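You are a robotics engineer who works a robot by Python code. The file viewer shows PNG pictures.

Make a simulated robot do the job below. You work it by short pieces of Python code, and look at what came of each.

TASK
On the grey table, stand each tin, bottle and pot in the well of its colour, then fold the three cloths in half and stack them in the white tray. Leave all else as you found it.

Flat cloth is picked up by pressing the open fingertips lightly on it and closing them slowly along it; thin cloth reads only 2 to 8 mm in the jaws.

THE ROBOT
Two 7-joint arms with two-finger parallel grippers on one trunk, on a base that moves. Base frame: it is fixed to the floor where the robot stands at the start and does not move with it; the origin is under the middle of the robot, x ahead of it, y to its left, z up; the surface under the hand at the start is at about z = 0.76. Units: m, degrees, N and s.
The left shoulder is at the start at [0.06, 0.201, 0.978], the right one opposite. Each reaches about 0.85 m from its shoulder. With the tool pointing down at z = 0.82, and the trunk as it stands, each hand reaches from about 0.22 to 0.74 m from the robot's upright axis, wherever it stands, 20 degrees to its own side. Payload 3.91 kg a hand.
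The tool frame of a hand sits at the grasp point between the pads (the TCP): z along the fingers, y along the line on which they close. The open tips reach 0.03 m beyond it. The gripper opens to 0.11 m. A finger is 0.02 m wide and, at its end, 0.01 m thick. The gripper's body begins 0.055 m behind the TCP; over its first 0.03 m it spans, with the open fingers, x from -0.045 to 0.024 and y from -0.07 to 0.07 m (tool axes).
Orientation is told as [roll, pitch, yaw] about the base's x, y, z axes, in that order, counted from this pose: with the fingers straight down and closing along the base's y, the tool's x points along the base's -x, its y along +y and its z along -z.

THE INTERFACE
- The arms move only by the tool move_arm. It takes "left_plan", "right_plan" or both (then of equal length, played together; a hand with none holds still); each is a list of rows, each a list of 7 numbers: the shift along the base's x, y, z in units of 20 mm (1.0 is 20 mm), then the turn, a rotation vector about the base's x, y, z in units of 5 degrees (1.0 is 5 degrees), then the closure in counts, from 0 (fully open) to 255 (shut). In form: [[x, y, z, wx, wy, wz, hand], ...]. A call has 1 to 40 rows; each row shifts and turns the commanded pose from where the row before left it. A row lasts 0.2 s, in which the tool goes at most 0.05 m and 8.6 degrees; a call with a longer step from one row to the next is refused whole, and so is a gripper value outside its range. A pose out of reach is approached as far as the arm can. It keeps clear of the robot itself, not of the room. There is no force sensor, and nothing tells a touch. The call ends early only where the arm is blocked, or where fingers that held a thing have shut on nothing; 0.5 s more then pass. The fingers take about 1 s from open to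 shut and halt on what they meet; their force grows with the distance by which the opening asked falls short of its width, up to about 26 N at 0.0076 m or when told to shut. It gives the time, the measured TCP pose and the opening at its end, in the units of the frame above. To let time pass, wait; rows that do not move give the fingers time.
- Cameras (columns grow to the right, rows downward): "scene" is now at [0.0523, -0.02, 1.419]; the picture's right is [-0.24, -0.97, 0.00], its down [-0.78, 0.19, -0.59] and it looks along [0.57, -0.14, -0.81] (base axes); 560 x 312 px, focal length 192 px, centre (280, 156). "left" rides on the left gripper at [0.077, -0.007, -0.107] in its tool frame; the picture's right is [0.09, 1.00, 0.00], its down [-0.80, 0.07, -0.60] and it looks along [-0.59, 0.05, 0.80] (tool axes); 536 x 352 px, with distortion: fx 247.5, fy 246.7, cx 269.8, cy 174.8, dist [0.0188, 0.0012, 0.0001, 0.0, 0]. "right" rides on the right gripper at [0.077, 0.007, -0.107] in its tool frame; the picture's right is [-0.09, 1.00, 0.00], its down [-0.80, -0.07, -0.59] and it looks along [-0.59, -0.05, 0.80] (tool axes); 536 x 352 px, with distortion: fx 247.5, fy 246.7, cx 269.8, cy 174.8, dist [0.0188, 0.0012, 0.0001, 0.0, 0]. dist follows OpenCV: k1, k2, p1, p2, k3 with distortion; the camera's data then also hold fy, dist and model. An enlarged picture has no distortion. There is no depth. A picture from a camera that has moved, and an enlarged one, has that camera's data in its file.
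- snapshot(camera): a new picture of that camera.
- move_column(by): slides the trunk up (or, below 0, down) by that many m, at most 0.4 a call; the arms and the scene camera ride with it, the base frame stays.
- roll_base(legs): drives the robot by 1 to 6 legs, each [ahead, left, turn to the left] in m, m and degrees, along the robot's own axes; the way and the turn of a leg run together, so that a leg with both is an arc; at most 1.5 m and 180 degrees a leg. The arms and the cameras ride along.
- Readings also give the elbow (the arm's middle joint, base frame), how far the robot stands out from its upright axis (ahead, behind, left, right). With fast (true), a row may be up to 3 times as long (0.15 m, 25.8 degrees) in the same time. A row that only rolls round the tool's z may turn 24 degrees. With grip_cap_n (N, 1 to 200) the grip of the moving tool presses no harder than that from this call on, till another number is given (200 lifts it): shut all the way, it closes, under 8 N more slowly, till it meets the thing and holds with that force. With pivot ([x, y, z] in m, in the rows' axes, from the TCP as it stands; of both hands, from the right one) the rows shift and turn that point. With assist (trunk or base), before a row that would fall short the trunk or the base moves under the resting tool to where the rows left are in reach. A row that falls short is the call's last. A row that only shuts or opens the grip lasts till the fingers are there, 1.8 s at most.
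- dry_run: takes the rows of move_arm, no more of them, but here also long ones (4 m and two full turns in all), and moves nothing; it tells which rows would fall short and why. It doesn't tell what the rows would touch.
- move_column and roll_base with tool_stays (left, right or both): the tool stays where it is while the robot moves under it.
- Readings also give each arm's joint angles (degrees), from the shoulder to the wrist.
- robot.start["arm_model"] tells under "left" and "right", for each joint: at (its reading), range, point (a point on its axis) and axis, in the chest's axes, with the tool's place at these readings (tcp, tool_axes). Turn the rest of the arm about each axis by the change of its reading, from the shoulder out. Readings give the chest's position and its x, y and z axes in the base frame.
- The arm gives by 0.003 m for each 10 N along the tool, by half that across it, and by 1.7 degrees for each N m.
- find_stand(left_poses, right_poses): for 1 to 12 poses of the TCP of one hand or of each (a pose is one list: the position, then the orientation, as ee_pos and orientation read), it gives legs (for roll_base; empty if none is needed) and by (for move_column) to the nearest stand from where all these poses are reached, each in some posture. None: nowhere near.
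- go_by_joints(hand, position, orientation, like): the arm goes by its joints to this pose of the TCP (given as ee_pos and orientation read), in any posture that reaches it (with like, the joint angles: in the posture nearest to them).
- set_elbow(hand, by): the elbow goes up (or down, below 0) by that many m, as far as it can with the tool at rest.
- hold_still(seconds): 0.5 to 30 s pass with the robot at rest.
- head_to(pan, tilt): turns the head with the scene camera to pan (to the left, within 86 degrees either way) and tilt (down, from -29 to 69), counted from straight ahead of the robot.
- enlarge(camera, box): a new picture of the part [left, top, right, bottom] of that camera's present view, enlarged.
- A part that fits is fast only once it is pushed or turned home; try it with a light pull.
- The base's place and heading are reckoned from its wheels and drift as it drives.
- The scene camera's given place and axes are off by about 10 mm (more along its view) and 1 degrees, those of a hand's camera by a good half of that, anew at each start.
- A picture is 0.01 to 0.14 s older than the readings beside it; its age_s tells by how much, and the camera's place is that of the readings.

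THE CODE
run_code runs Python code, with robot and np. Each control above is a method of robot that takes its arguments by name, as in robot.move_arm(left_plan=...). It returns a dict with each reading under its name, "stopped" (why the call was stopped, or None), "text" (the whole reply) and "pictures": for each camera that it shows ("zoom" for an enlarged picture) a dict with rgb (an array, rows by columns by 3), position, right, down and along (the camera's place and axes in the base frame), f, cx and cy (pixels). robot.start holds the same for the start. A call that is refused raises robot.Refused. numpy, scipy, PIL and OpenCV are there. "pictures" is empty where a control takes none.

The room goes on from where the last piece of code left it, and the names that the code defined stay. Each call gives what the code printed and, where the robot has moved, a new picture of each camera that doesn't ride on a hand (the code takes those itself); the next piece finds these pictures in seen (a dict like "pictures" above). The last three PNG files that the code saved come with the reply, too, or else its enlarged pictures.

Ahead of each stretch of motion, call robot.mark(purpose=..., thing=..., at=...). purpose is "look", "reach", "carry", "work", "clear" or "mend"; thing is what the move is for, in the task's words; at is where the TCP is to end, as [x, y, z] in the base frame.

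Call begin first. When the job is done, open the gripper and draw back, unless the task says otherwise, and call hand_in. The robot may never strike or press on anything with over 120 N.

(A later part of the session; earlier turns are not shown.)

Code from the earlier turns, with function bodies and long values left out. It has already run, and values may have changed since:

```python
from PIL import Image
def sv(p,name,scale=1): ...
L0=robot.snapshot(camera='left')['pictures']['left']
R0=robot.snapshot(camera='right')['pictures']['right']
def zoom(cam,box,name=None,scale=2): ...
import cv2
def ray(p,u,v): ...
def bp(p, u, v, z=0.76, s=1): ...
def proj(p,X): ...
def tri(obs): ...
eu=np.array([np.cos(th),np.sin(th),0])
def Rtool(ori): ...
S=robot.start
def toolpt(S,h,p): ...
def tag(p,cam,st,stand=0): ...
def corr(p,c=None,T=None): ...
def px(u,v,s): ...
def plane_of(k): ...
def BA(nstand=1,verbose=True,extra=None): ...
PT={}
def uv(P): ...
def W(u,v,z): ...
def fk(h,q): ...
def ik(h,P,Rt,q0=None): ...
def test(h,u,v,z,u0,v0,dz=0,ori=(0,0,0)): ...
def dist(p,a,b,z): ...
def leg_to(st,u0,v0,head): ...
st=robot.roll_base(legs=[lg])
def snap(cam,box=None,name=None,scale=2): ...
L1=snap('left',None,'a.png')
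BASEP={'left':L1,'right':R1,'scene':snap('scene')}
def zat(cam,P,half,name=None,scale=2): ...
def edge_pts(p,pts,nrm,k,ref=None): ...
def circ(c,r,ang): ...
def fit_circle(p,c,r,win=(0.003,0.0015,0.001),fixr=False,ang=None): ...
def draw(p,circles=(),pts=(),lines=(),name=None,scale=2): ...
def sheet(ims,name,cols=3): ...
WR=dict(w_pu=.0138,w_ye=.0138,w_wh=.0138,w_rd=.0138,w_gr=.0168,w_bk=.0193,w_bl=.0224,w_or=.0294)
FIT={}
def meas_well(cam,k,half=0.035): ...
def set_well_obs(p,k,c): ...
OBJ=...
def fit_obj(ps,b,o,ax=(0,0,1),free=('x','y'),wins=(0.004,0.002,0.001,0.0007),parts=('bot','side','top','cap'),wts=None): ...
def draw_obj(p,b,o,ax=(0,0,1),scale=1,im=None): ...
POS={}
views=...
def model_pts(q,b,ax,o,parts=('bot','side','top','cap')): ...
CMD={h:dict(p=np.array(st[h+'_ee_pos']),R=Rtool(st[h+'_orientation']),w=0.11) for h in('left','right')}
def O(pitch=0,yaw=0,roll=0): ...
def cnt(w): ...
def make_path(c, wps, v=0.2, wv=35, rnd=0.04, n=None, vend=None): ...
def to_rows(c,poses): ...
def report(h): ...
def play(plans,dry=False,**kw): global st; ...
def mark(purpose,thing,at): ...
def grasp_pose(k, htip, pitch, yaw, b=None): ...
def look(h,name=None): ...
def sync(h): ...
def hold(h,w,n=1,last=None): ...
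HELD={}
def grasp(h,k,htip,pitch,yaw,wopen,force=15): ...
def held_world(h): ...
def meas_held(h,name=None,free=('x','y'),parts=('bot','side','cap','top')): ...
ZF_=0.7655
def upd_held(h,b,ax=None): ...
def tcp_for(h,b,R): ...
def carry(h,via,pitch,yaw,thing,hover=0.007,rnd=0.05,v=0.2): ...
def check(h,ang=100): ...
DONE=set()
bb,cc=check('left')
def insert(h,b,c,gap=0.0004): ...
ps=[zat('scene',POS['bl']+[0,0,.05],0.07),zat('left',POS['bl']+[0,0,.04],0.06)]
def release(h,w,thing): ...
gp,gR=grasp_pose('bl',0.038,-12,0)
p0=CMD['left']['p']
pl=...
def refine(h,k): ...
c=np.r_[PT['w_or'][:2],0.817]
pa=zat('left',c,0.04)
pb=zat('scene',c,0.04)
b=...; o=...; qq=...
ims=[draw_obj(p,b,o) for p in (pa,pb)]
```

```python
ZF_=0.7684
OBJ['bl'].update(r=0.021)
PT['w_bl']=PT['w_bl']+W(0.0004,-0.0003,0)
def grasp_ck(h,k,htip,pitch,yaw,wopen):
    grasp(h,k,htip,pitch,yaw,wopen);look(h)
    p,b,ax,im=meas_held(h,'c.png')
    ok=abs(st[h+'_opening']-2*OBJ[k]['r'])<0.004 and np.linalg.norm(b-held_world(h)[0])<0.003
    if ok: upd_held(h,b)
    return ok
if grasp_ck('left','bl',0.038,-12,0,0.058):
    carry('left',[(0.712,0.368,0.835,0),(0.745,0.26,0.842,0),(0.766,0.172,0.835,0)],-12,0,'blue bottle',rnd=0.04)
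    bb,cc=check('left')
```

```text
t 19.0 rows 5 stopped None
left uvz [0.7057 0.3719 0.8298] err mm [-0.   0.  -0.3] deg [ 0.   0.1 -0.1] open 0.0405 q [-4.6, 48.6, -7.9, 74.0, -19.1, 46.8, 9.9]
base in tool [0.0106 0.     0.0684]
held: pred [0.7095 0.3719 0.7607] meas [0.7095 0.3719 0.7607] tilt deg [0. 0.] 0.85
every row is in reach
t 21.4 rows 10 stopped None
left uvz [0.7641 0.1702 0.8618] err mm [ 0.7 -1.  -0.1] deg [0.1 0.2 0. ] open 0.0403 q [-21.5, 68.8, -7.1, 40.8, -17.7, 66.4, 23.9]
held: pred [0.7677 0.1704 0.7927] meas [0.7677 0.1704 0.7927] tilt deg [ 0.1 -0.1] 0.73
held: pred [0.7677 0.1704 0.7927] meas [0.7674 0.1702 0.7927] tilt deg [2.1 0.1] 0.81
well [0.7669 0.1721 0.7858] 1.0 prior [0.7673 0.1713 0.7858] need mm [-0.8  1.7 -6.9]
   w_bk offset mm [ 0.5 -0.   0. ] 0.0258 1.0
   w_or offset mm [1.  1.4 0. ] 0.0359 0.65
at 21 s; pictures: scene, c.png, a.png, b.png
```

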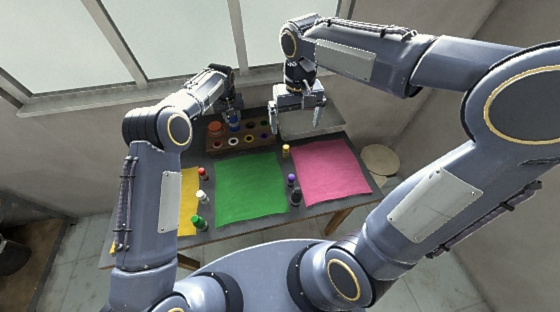

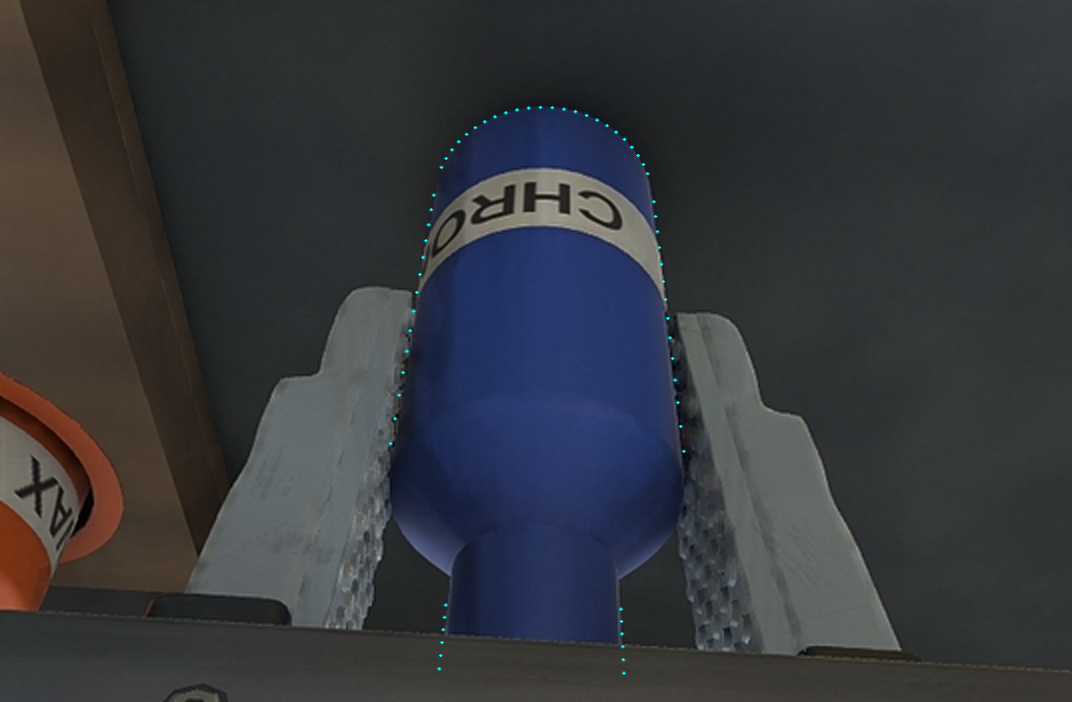

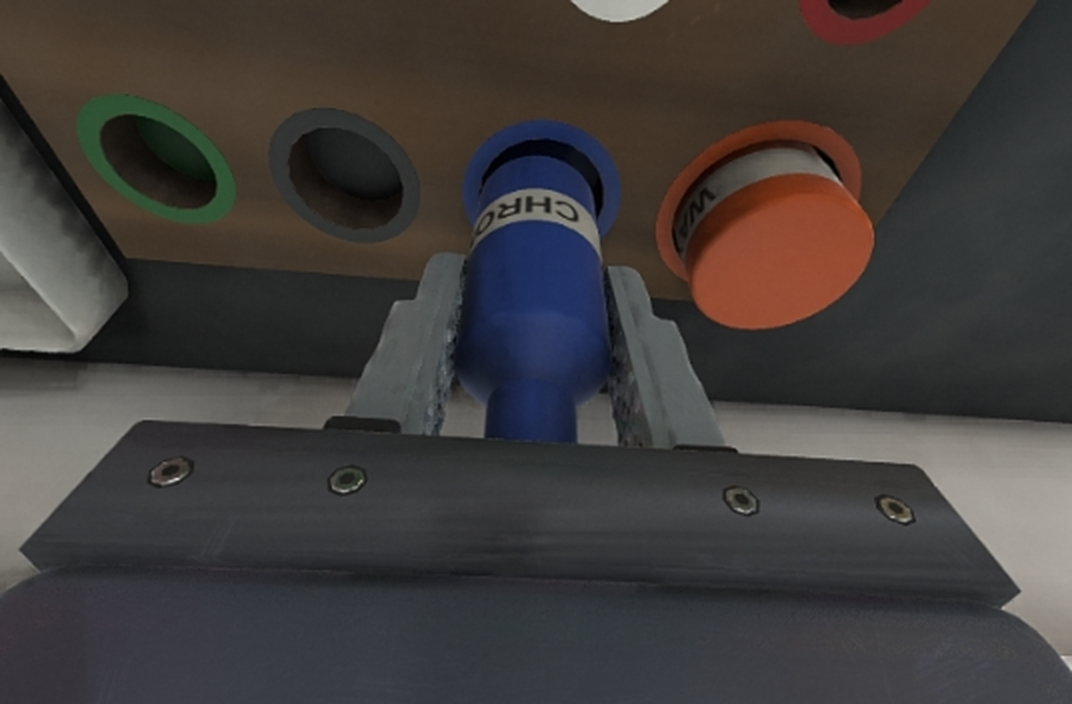

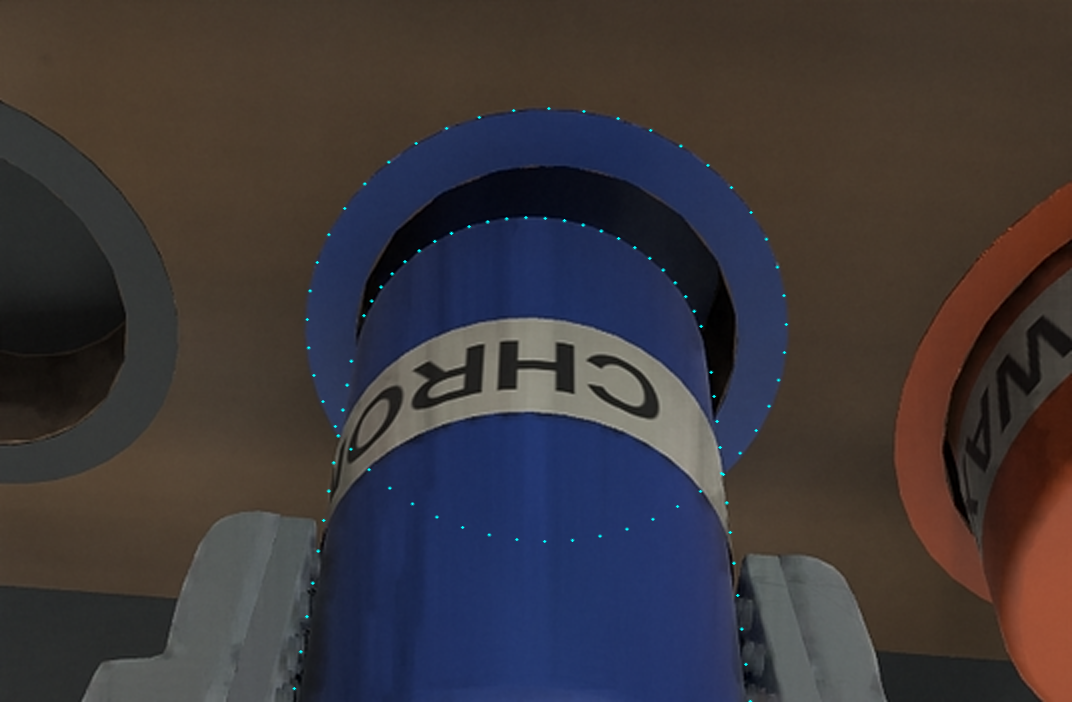

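```python
r=robot.snapshot(camera='left');print({k:v for k,v in r.items() if k!='pictures'})
MOUNT={}
for h,p in (('left',L0),('right',R0)):
    Rm=Rtool(S[h+'_orientation']);MOUNT[h]=(Rm.T@(p['position']-np.array(S[h+'_ee_pos'])),Rm.T@np.stack([p['right'],p['down'],p['along']],1));print(MOUNT[h][0])
for p in (L1,FIT['left','w_or'][0],BASEP['left'],r['pictures']['left']):
    s_=p.get('st',st);Rm=Rtool(s_['left_orientation']);print(Rm.T@(p['position']-np.array(s_['left_ee_pos'])),p['position'])
```

```text
{'stopped': None, 'text': 'taken', 'taken': ''}
[ 0.0779 -0.0066 -0.1069]
[ 0.0776  0.0074 -0.106 ]
[ 0.0779 -0.0066 -0.107 ] [0.5003 0.0999 1.1103]
[ 0.0779 -0.0066 -0.107 ] [0.5003 0.0999 1.1103]
[ 0.078  -0.0065 -0.1069] [ 0.6818 -0.0729  0.9505]
[ 0.078  -0.0065 -0.1069] [ 0.6818 -0.0729  0.9505]
at 21 s; pictures: none, as the robot has not moved
```

```python
insert('left',bb,cc,gap=0.0002)
```

```text
t 22.7 rows 5 stopped None
left uvz [0.7631 0.1718 0.8381] err mm [-0.2 -0.1  0.4] deg [ 0.1  0.2 -0.1] open 0.0403 q [-20.9, 69.8, -7.3, 42.9, -17.8, 63.1, 24.3]
bottom [0.7667 0.1719 0.769 ]
at 23 s; pictures: scene, a.png, b.png
```

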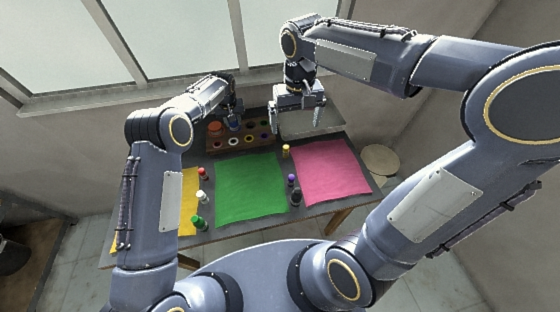

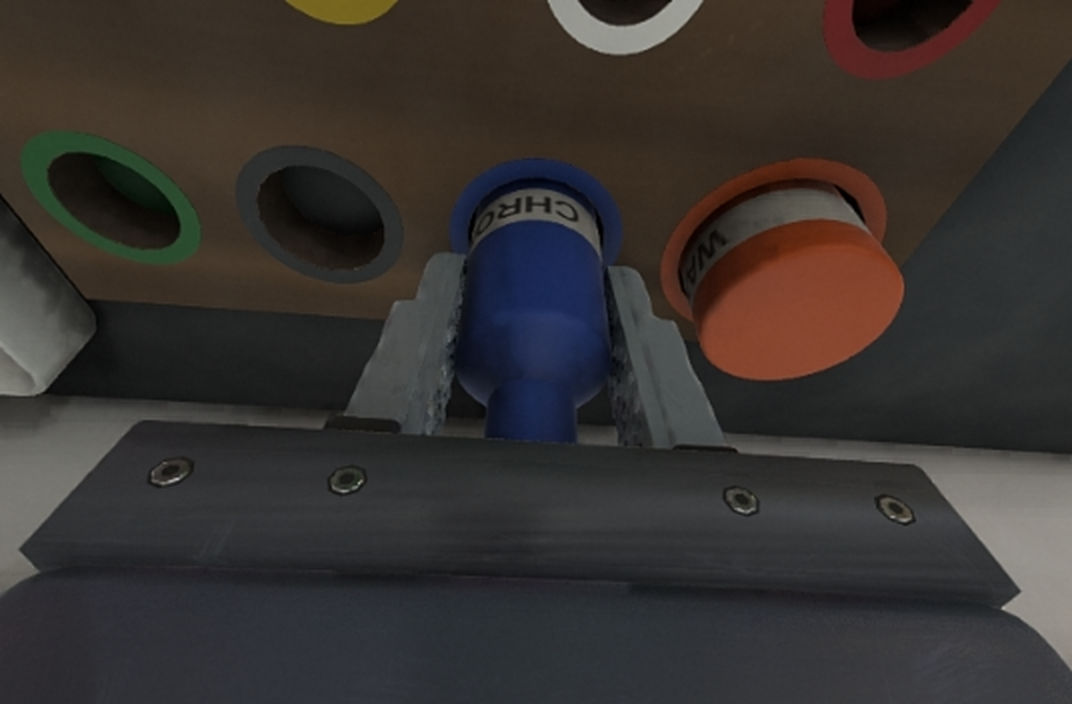

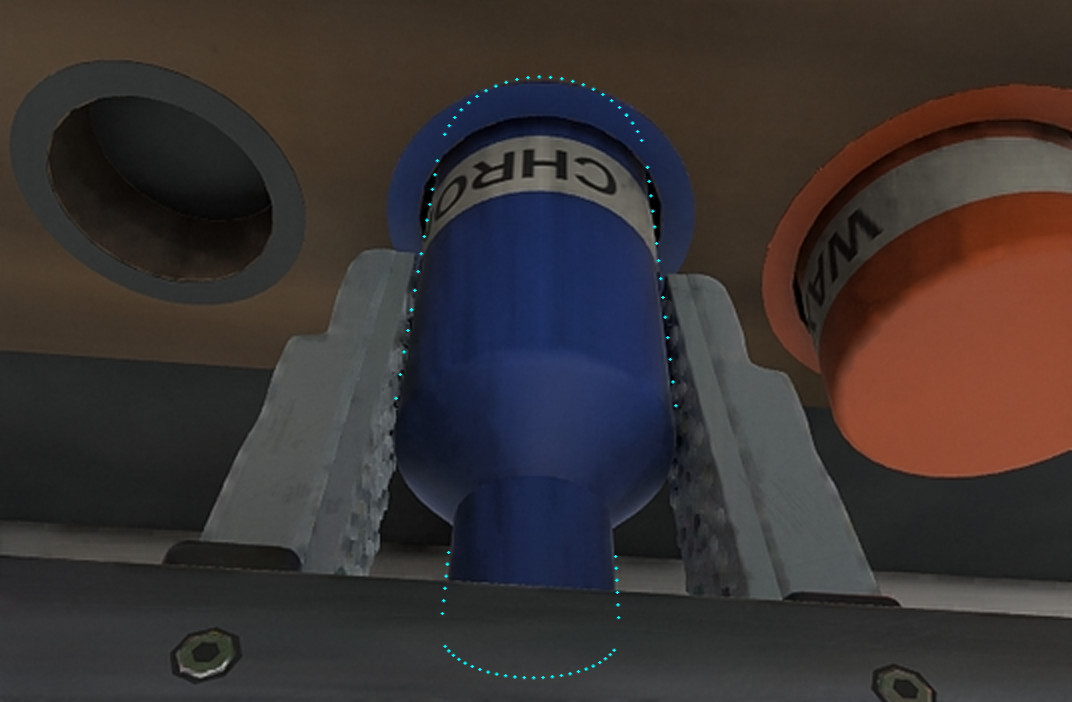

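```python
for k in ('rd','wh','ye','pu','bk','gr'):
    ps=list(views[k])
    b,_,o,qq=fit_obj(ps,POS[k],OBJ[k],free=('x','y'),wins=(0.002,0.001));print(k,uv(POS[k]),uv(b),qq);POS[k]=b
def approach(h,k,htip,pitch,yaw,wopen,via,thing,rnd=0.04,other=None,above=0.065):
    sync(h);gp,gR=grasp_pose(k,htip,pitch,yaw)
    pl={h:make_path(CMD[h],via+[(gp+[0,0,above],gR,wopen),(gp,gR,wopen)],rnd=rnd)}
    if other: pl.update(other)
    r=play(pl,dry=True)
    if 'every row' not in r['text']: return False
    mark('reach',thing,gp);play(pl);return refine(h,k)
release('left',0.053,'blue bottle')
p0=CMD['left']['p']
approach('left','rd',0.022,0,0,0.046,[(p0-eu*0.055+[0,0,0.04],None,None)],'red pot',above=0.075)
```

```text
rd [0.5492 0.3084 0.7607] [0.5497 0.3085 0.7607] 0.72
wh [0.4585 0.3122 0.7607] [0.4583 0.3119 0.7607] 0.63
ye [ 0.583  -0.0147  0.7607] [ 0.5826 -0.0147  0.7607] 0.78
pu [0.4486 0.0006 0.7607] [0.4488 0.0008 0.7607] 0.6
bk [0.3767 0.0035 0.7607] [0.3767 0.0035 0.7607] 0.73
gr [0.3645 0.3173 0.7607] [0.3649 0.3174 0.7607] 0.65
t 23.5 rows 1 stopped None
left uvz [0.7633 0.1725 0.838 ] err mm [0.  0.6 0.3] deg [ 0.1  0.2 -0.1] open 0.0533 q [-20.8, 69.9, -7.3, 42.7, -17.8, 63.3, 24.2]
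every row is in reach
t 26.0 rows 11 stopped None
left uvz [0.5489 0.3081 0.8129] err mm [-0.8 -0.4  0.2] deg [-0.1 -0.1 -0.2] open 0.0458 q [-14.7, 38.6, -9.2, 102.7, -20.8, 43.4, 23.2]
rd was [0.5497 0.3085 0.7607] now [0.5502 0.3083 0.7607] 0.92
({'r': np.float64(0.0124), 'hs': 0.038, 'rc': np.float64(0.0115), 'hc': 0.042, 'h': np.float64(0.0601)}, 0.91)
at 26 s; pictures: scene, a.png, b.png
```

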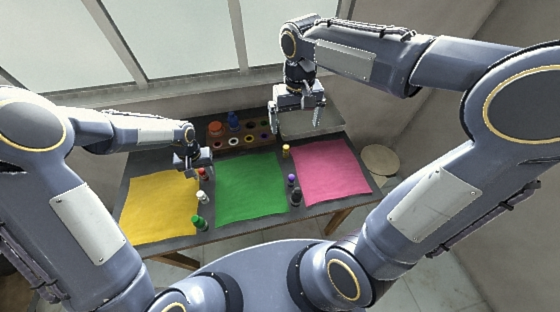

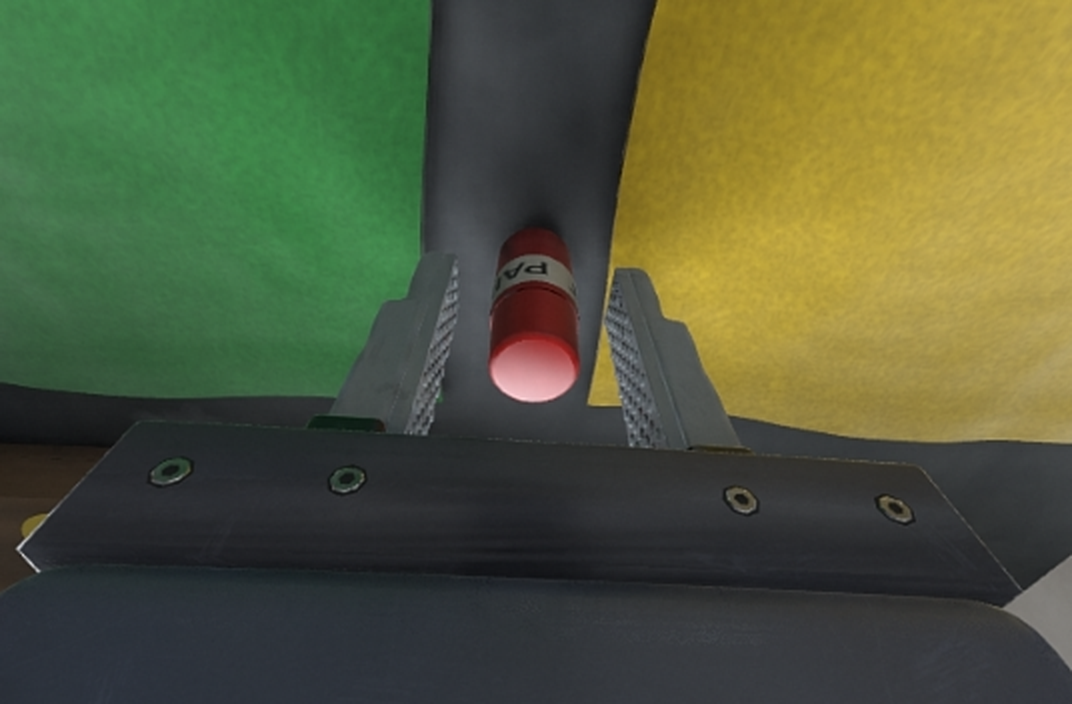

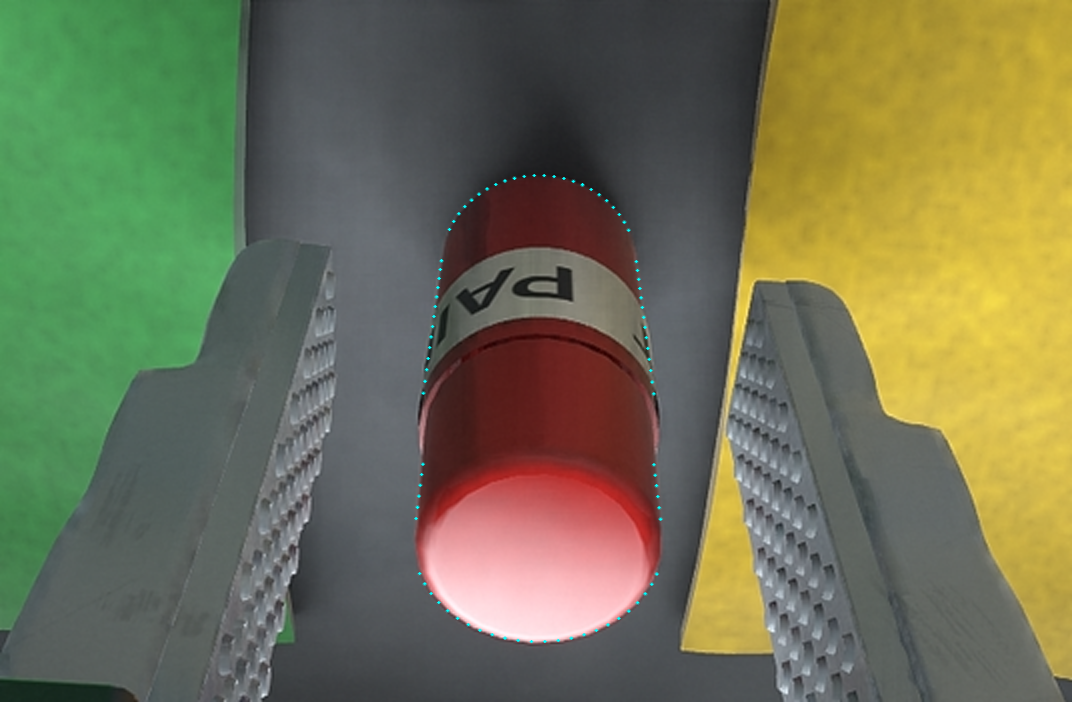

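```python
def close_on(h,k,force=12):
    sync(h);play({h:hold(h,0,1)},grip_cap_n=force);sync(h)
    Rm=Rtool(st[h+'_orientation']);b=Rm.T@(POS[k]-CMD[h]['p']);print('base in tool',b);b[1]=0
    HELD[h]=dict(k=k,b=b,ax=Rm.T@np.array([0,0,1.]));look(h)
    p,b,ax,im=meas_held(h,'c.png')
    ok=abs(st[h+'_opening']-2*OBJ[k]['r'])<0.004 and np.linalg.norm(b-held_world(h)[0])<0.003
    if ok: upd_held(h,b)
    return ok
for k in ('w_rd','w_wh','w_ye','w_pu','w_bk','w_gr'): PT[k]=PT[k]+W(0.0004,0,0);print(k,uv(PT[k]))
if close_on('left','rd'):
    carry('left',[(0.553,0.307,0.815,0),(0.689,0.252,0.818,0)],0,0,'red pot',rnd=0.035)
    bb,cc=check('left')
```

```text
w_rd [0.6901 0.252  0.7859]
w_wh [0.6902 0.1857 0.7858]
w_ye [0.6904 0.1197 0.7858]
w_pu [0.6901 0.0533 0.7858]
w_bk [0.7671 0.1024 0.7858]
w_gr [0.7672 0.0403 0.7858]
t 28.1 rows 1 stopped None
left uvz [0.5487 0.3092 0.8132] err mm [-0.2  1.1  0.3] deg [-0.1 -0.1 -0.2] open 0.0239 q [-14.6, 38.4, -9.2, 102.8, -20.8, 43.4, 23.0]
base in tool [-0.0014 -0.0008  0.0525]
held: pred [0.5502 0.3091 0.7607] meas [0.551  0.309  0.7607] tilt deg [-0.  0.] 0.89
every row is in reach
t 30.1 rows 8 stopped None
left uvz [0.6884 0.2514 0.8448] err mm [ 0.5 -0.6 -0.5] deg [-0.1 -0.1 -0.2] open 0.0239 q [-15.3, 56.6, -5.9, 62.7, -16.1, 65.7, 19.2]
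held: pred [0.6907 0.2512 0.7923] meas [0.6907 0.2513 0.7923] tilt deg [-0.  0.] 0.85
held: pred [0.6907 0.2512 0.7923] meas [0.6907 0.2512 0.7923] tilt deg [-0.2  0.4] 0.85
well [0.6894 0.252  0.7859] 0.97 prior [0.6901 0.252  0.7859] need mm [-1.3  0.7 -6.4]
   w_wh offset mm [-0.5 -0.2  0. ] 0.0202 1.0
   w_or offset mm [-0.1  0.5  0. ] 0.035 0.65
at 30 s; pictures: scene, c.png, a.png, b.png
```

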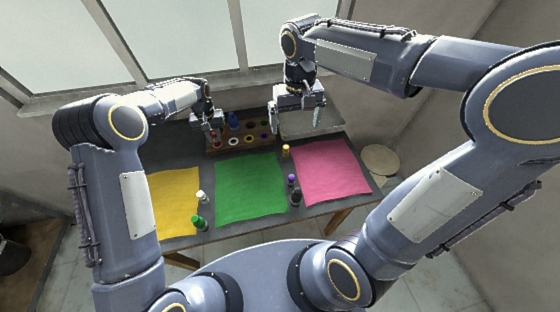

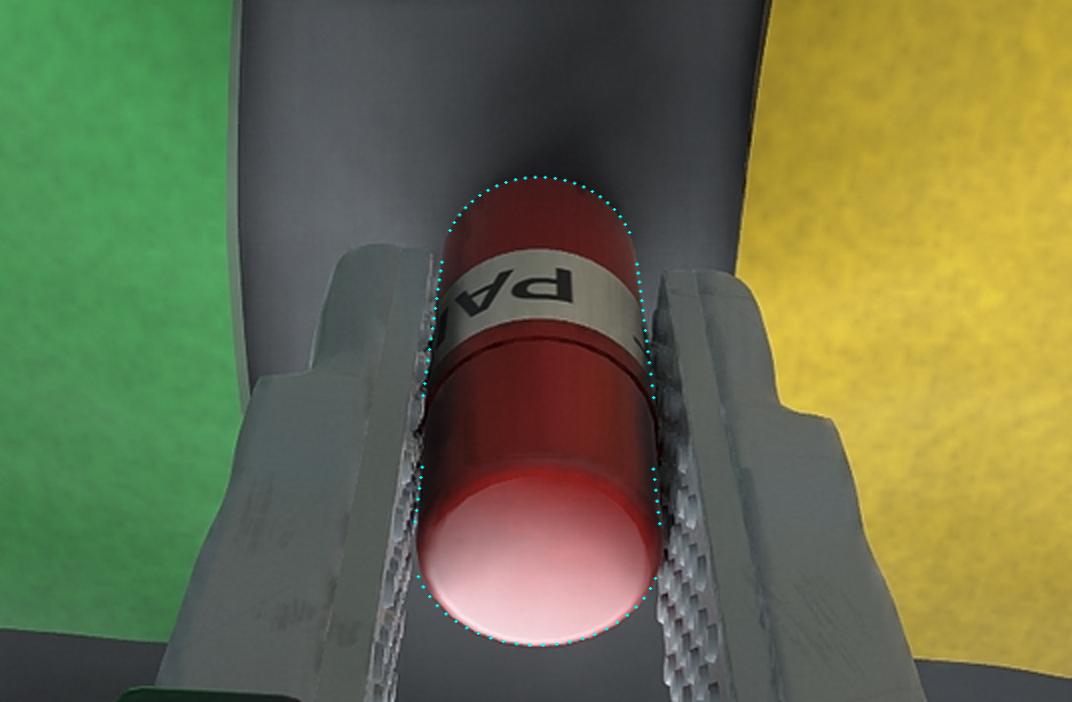

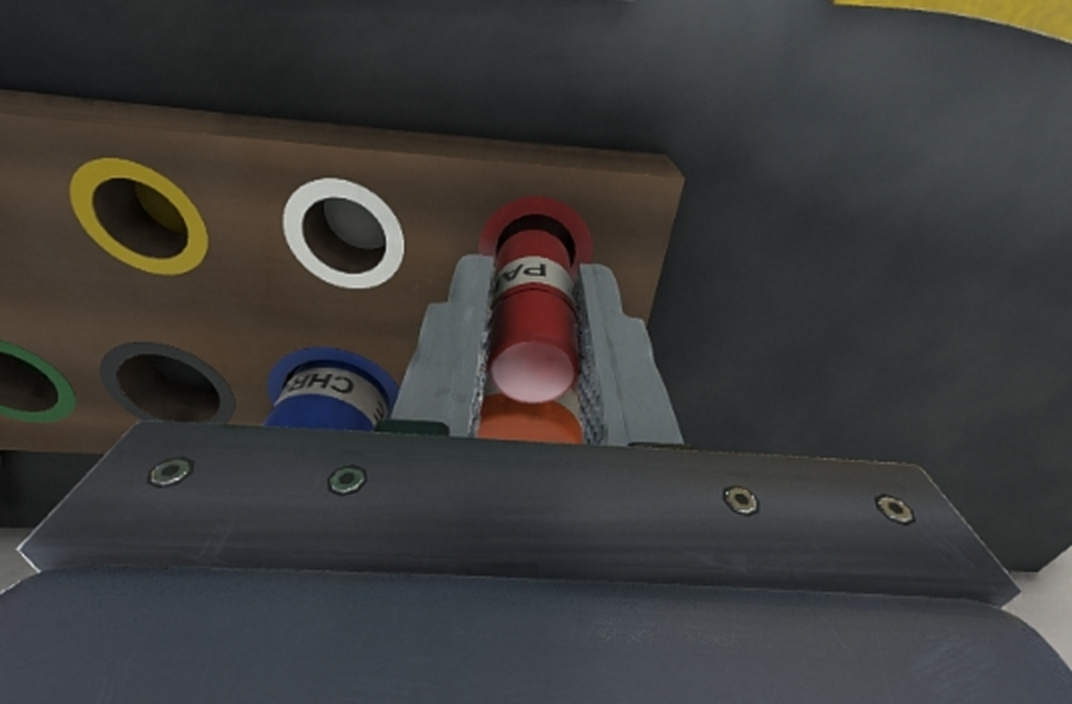

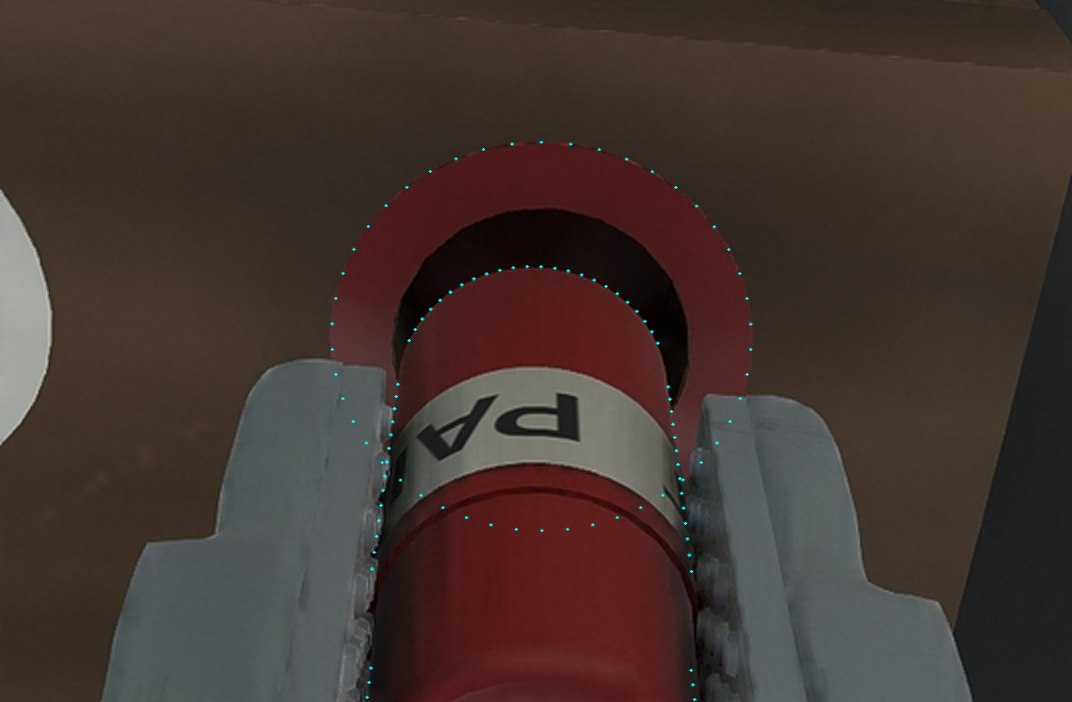

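```python
def seated(h):
    bb,ax=held_world(h);o=OBJ[HELD[h]['k']];pz=zat(h,bb+[0,0,o['h']*0.5],max(0.04,o['h']*0.55))
    Image.fromarray(draw_obj(pz,bb,o,ax,2)).save('c.png')
    ref=HELD[h].get('ref');ok=abs(bb[2]-ZF_)<0.0015 and st['stopped'] is None
    if ref is not None:
        # compare the label between the fingers with the picture taken above the well
        c=proj(corr(BASEP[h]),bb+[0,0,0.033]).astype(int);sl=np.s_[c[1]-16:c[1]+22,c[0]-12:c[0]+12]
        a=cv2.cvtColor(ref['rgb'].astype(np.uint8),cv2.COLOR_RGB2GRAY);b=cv2.cvtColor(BASEP[h]['rgb'].astype(np.uint8),cv2.COLOR_RGB2GRAY)
        m=cv2.matchTemplate(a[c[1]-31:c[1]+37,c[0]-17:c[0]+17],b[sl],cv2.TM_CCOEFF_NORMED);_,mx,_,loc=cv2.minMaxLoc(m)
        print('shift in jaws px',loc[0]-5,loc[1]-15,round(mx,2));ok=ok and abs(loc[1]-15)<=2
    print('seated',ok);return ok
HELD['left']['ref']=BASEP['left']
insert('left',bb,cc,gap=0.0002)
if seated('left'):
    release('left',0.038,'red pot');p0=CMD['left']['p']
    approach('left','wh',0.022,0,0,0.046,[(p0-eu*0.035+[0,0,0.045],None,None)],'white pot',above=0.07)
```

```text
t 31.3 rows 5 stopped None
left uvz [0.6866 0.2527 0.8213] err mm [-0.6  0.6  0.2] deg [-0.1 -0.1 -0.2] open 0.0239 q [-14.6, 58.1, -6.1, 64.3, -16.3, 62.5, 19.4]
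bottom [0.6889 0.2525 0.7688]
shift in jaws px 0 0 0.97
seated True
t 32.0 rows 1 stopped None
left uvz [0.6863 0.2516 0.8215] err mm [-0.8 -0.5  0.4] deg [-0.1 -0.1 -0.2] open 0.038 q [-14.7, 58.2, -6.1, 64.2, -16.3, 62.6, 19.5]
every row is in reach
t 34.6 rows 11 stopped None
left uvz [0.459  0.3127 0.8127] err mm [0.6 0.8 0. ] deg [ 0.   0.2 -0.1] open 0.0441 q [-19.5, 29.5, -12.1, 121.5, -24.5, 35.3, 29.8]
wh was [0.4583 0.3119 0.7607] now [0.4588 0.3116 0.7607] 0.78
({'r': np.float64(0.0124), 'hs': 0.038, 'rc': np.float64(0.0115), 'hc': 0.042, 'h': np.float64(0.0603)}, 0.84)
at 35 s; pictures: scene, c.png, a.png, b.png
```

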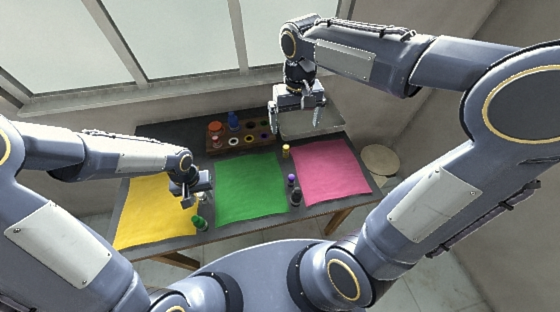

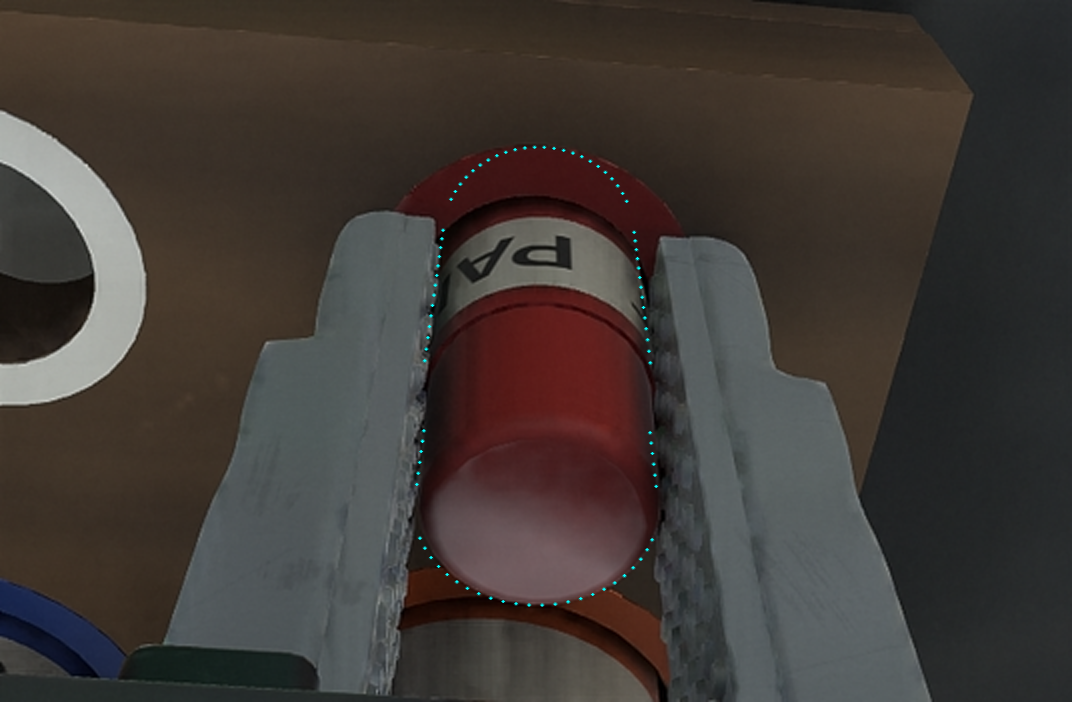

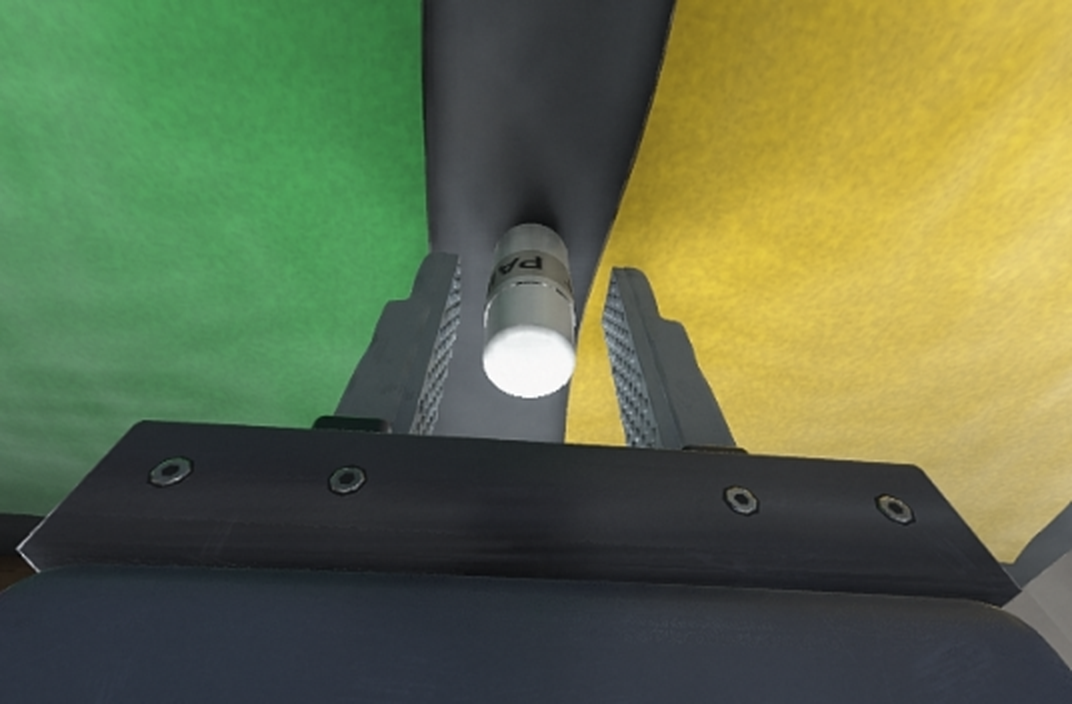

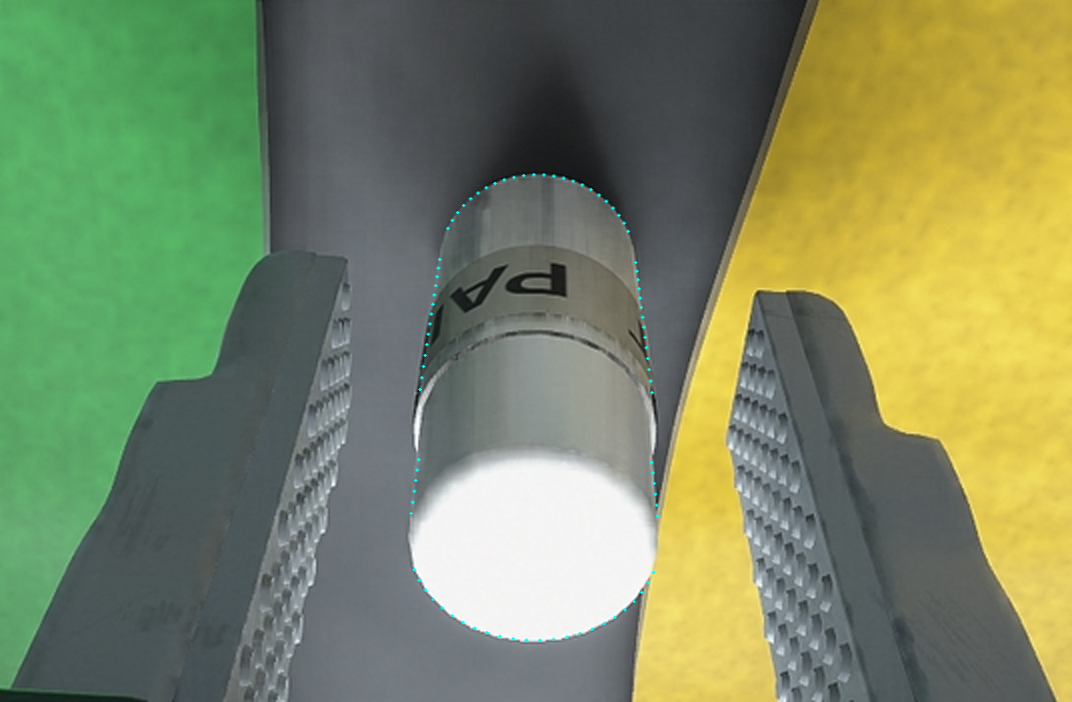

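```python
for k in ('w_wh','w_ye','w_pu'): PT[k]=PT[k]-W(0.0005,0,0)
if close_on('left','wh'):
    carry('left',[(0.465,0.309,0.815,0),(0.64,0.195,0.822,0),(0.689,0.186,0.816,0)],0,0,'white pot',rnd=0.035)
    bb,cc=check('left');HELD['left']['ref']=BASEP['left']
```

```text
t 36.5 rows 1 stopped None
left uvz [0.459  0.3124 0.813 ] err mm [ 0.  -0.3  0.3] deg [-0.1  0.1 -0.1] open 0.0239 q [-19.4, 29.4, -12.1, 121.6, -24.5, 35.2, 29.7]
base in tool [ 0.0001 -0.0007  0.0523]
held: pred [0.4588 0.3123 0.7607] meas [0.4585 0.3125 0.7607] tilt deg [0. 0.] 0.99
every row is in reach
t 39.1 rows 11 stopped None
left uvz [0.6907 0.1849 0.8448] err mm [ 0.6 -0.5 -0.3] deg [-0.1  0.2 -0.1] open 0.0239 q [-20.8, 62.2, -5.3, 55.9, -15.2, 69.1, 24.6]
held: pred [0.6901 0.185  0.7925] meas [0.6901 0.1848 0.7925] tilt deg [ 0.1 -0. ] 0.91
held: pred [0.6901 0.185  0.7925] meas [0.6903 0.1848 0.7925] tilt deg [-0.3  0.1] 0.94
well [0.6895 0.186  0.7858] 1.0 prior [0.6897 0.1857 0.7858] need mm [-0.6  1.1 -6.6]
   w_ye offset mm [ 0.1 -0.4  0. ] 0.0202 1.0
   w_rd offset mm [-0.3  0.7  0. ] 0.0203 0.88
   w_bl offset mm [-0.6  0.7  0. ] 0.0288 0.53
at 39 s; pictures: scene, c.png, a.png, b.png
```

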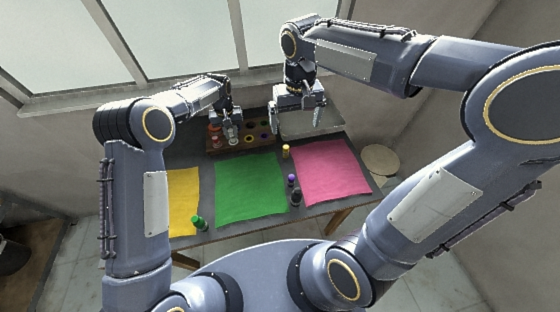

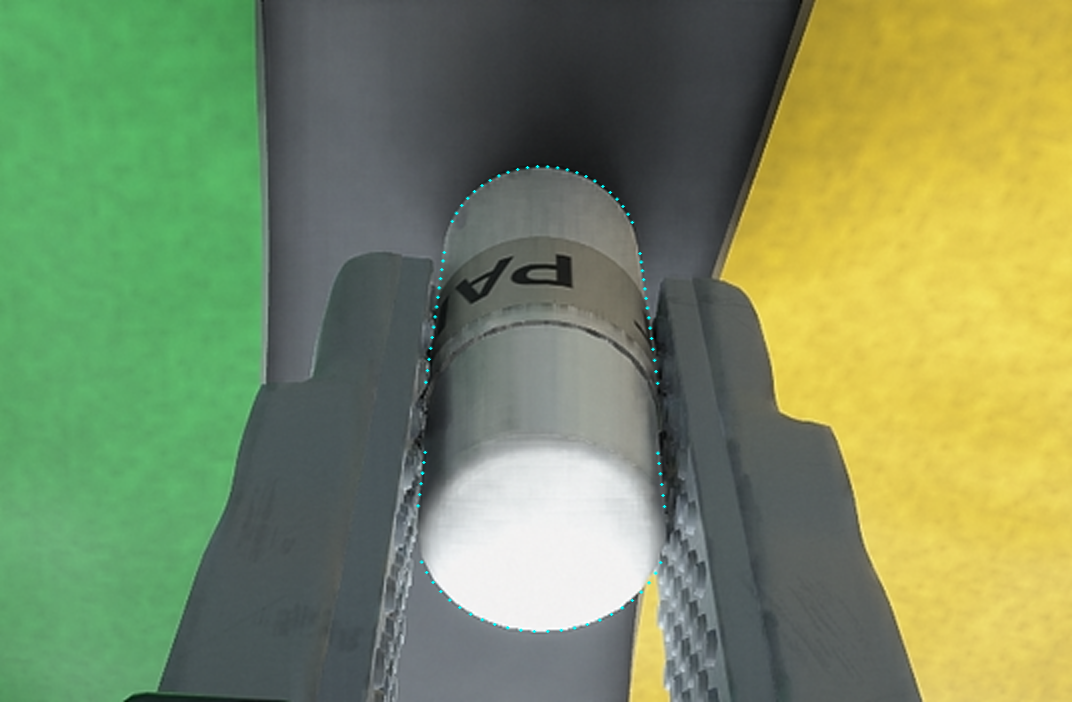

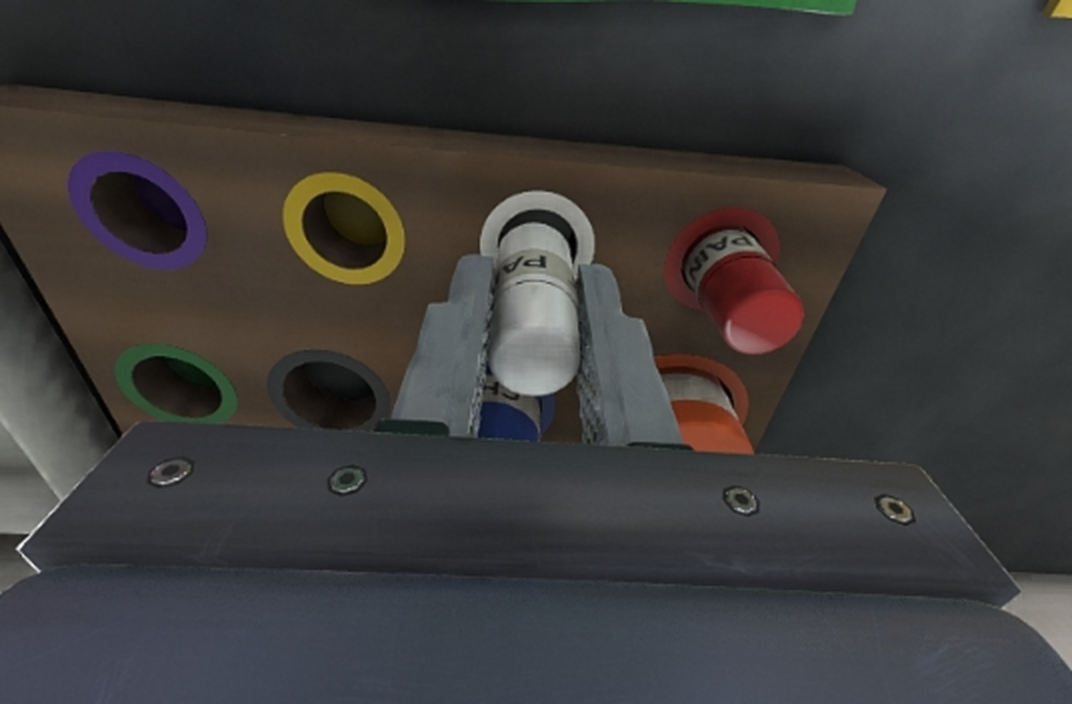

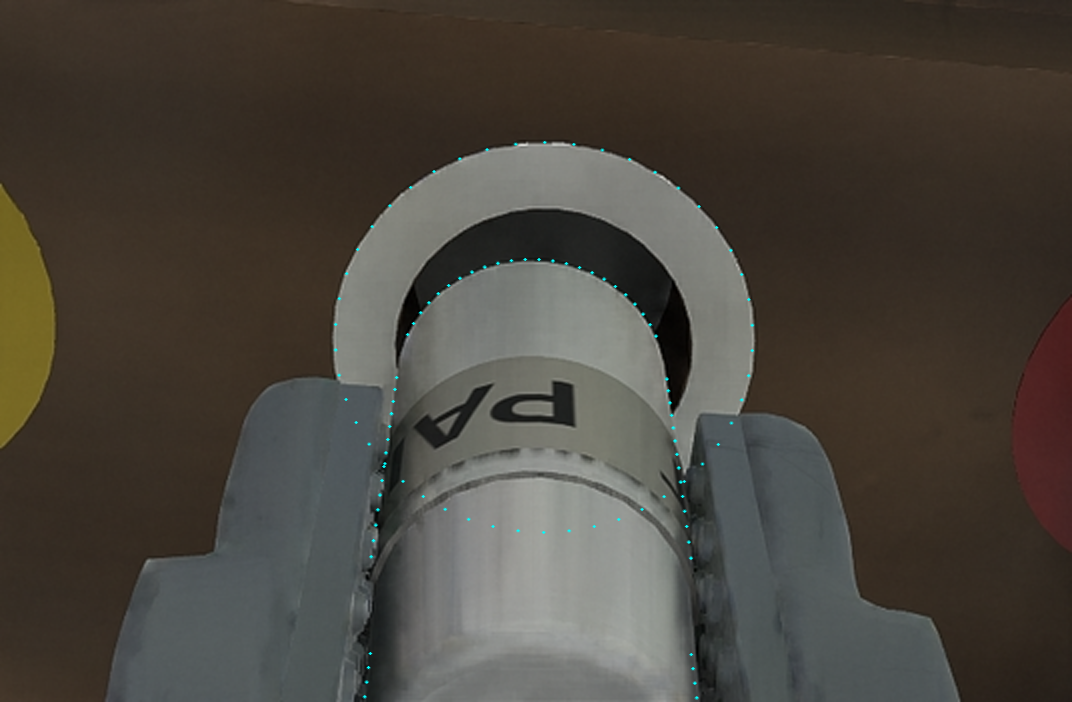

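```python
insert('left',bb,cc,gap=0.0002)
if seated('left'):
    release('left',0.038,'white pot');p0=CMD['left']['p']
    oth={'left':make_path(CMD['left'],[(p0-eu*0.04+[0,0,0.07],None,None),(W(0.56,0.46,0.95),O(0,0),None)],rnd=0.05)}
    BASEP['right']=snap('right')
    approach('right','bk',0.036,-10,0,0.06,[],'black bottle',above=0.095,other=oth,rnd=0.05)
```

```text
t 40.3 rows 5 stopped None
left uvz [0.6897 0.1861 0.821 ] err mm [-0.4 -0.   0.1] deg [ 0.   0.1 -0.1] open 0.0239 q [-20.1, 63.7, -5.6, 57.3, -15.4, 66.0, 24.7]
bottom [0.6892 0.1862 0.7687]
shift in jaws px 0 0 0.95
seated True
t 41.4 rows 1 stopped None
left uvz [0.6898 0.1865 0.8204] err mm [-0.3  0.5 -0.5] deg [ 0.   0.2 -0.1] open 0.0378 q [-20.1, 63.8, -5.6, 57.3, -15.4, 66.0, 24.7]
every row is in reach
t 45.0 rows 12 stopped None
right uvz [0.373  0.0044 0.8287] err mm [-0.6  0.9  0.7] deg [-0.1 -0.   0.1] open 0.0603 q [-19.0, 16.4, 0.8, 143.2, -54.1, 28.1, 67.6]
left uvz [0.5604 0.4599 0.9495] err mm [ 0.4 -0.1 -0.5] deg [-0.1  0.2 -0.1] open 0.0378 q [-1.7, 21.8, -9.6, 89.2, -17.7, 67.9, -0.4]
bk was [0.3767 0.0035 0.7607] now [0.3774 0.0026 0.7607] 0.67
({'r': np.float64(0.0174), 'hs': 0.066, 'rc': np.float64(0.0107), 'hc': 0.083, 'h': np.float64(0.2086)}, 0.77)
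at 45 s; pictures: scene, c.png, a.png, b.png
```

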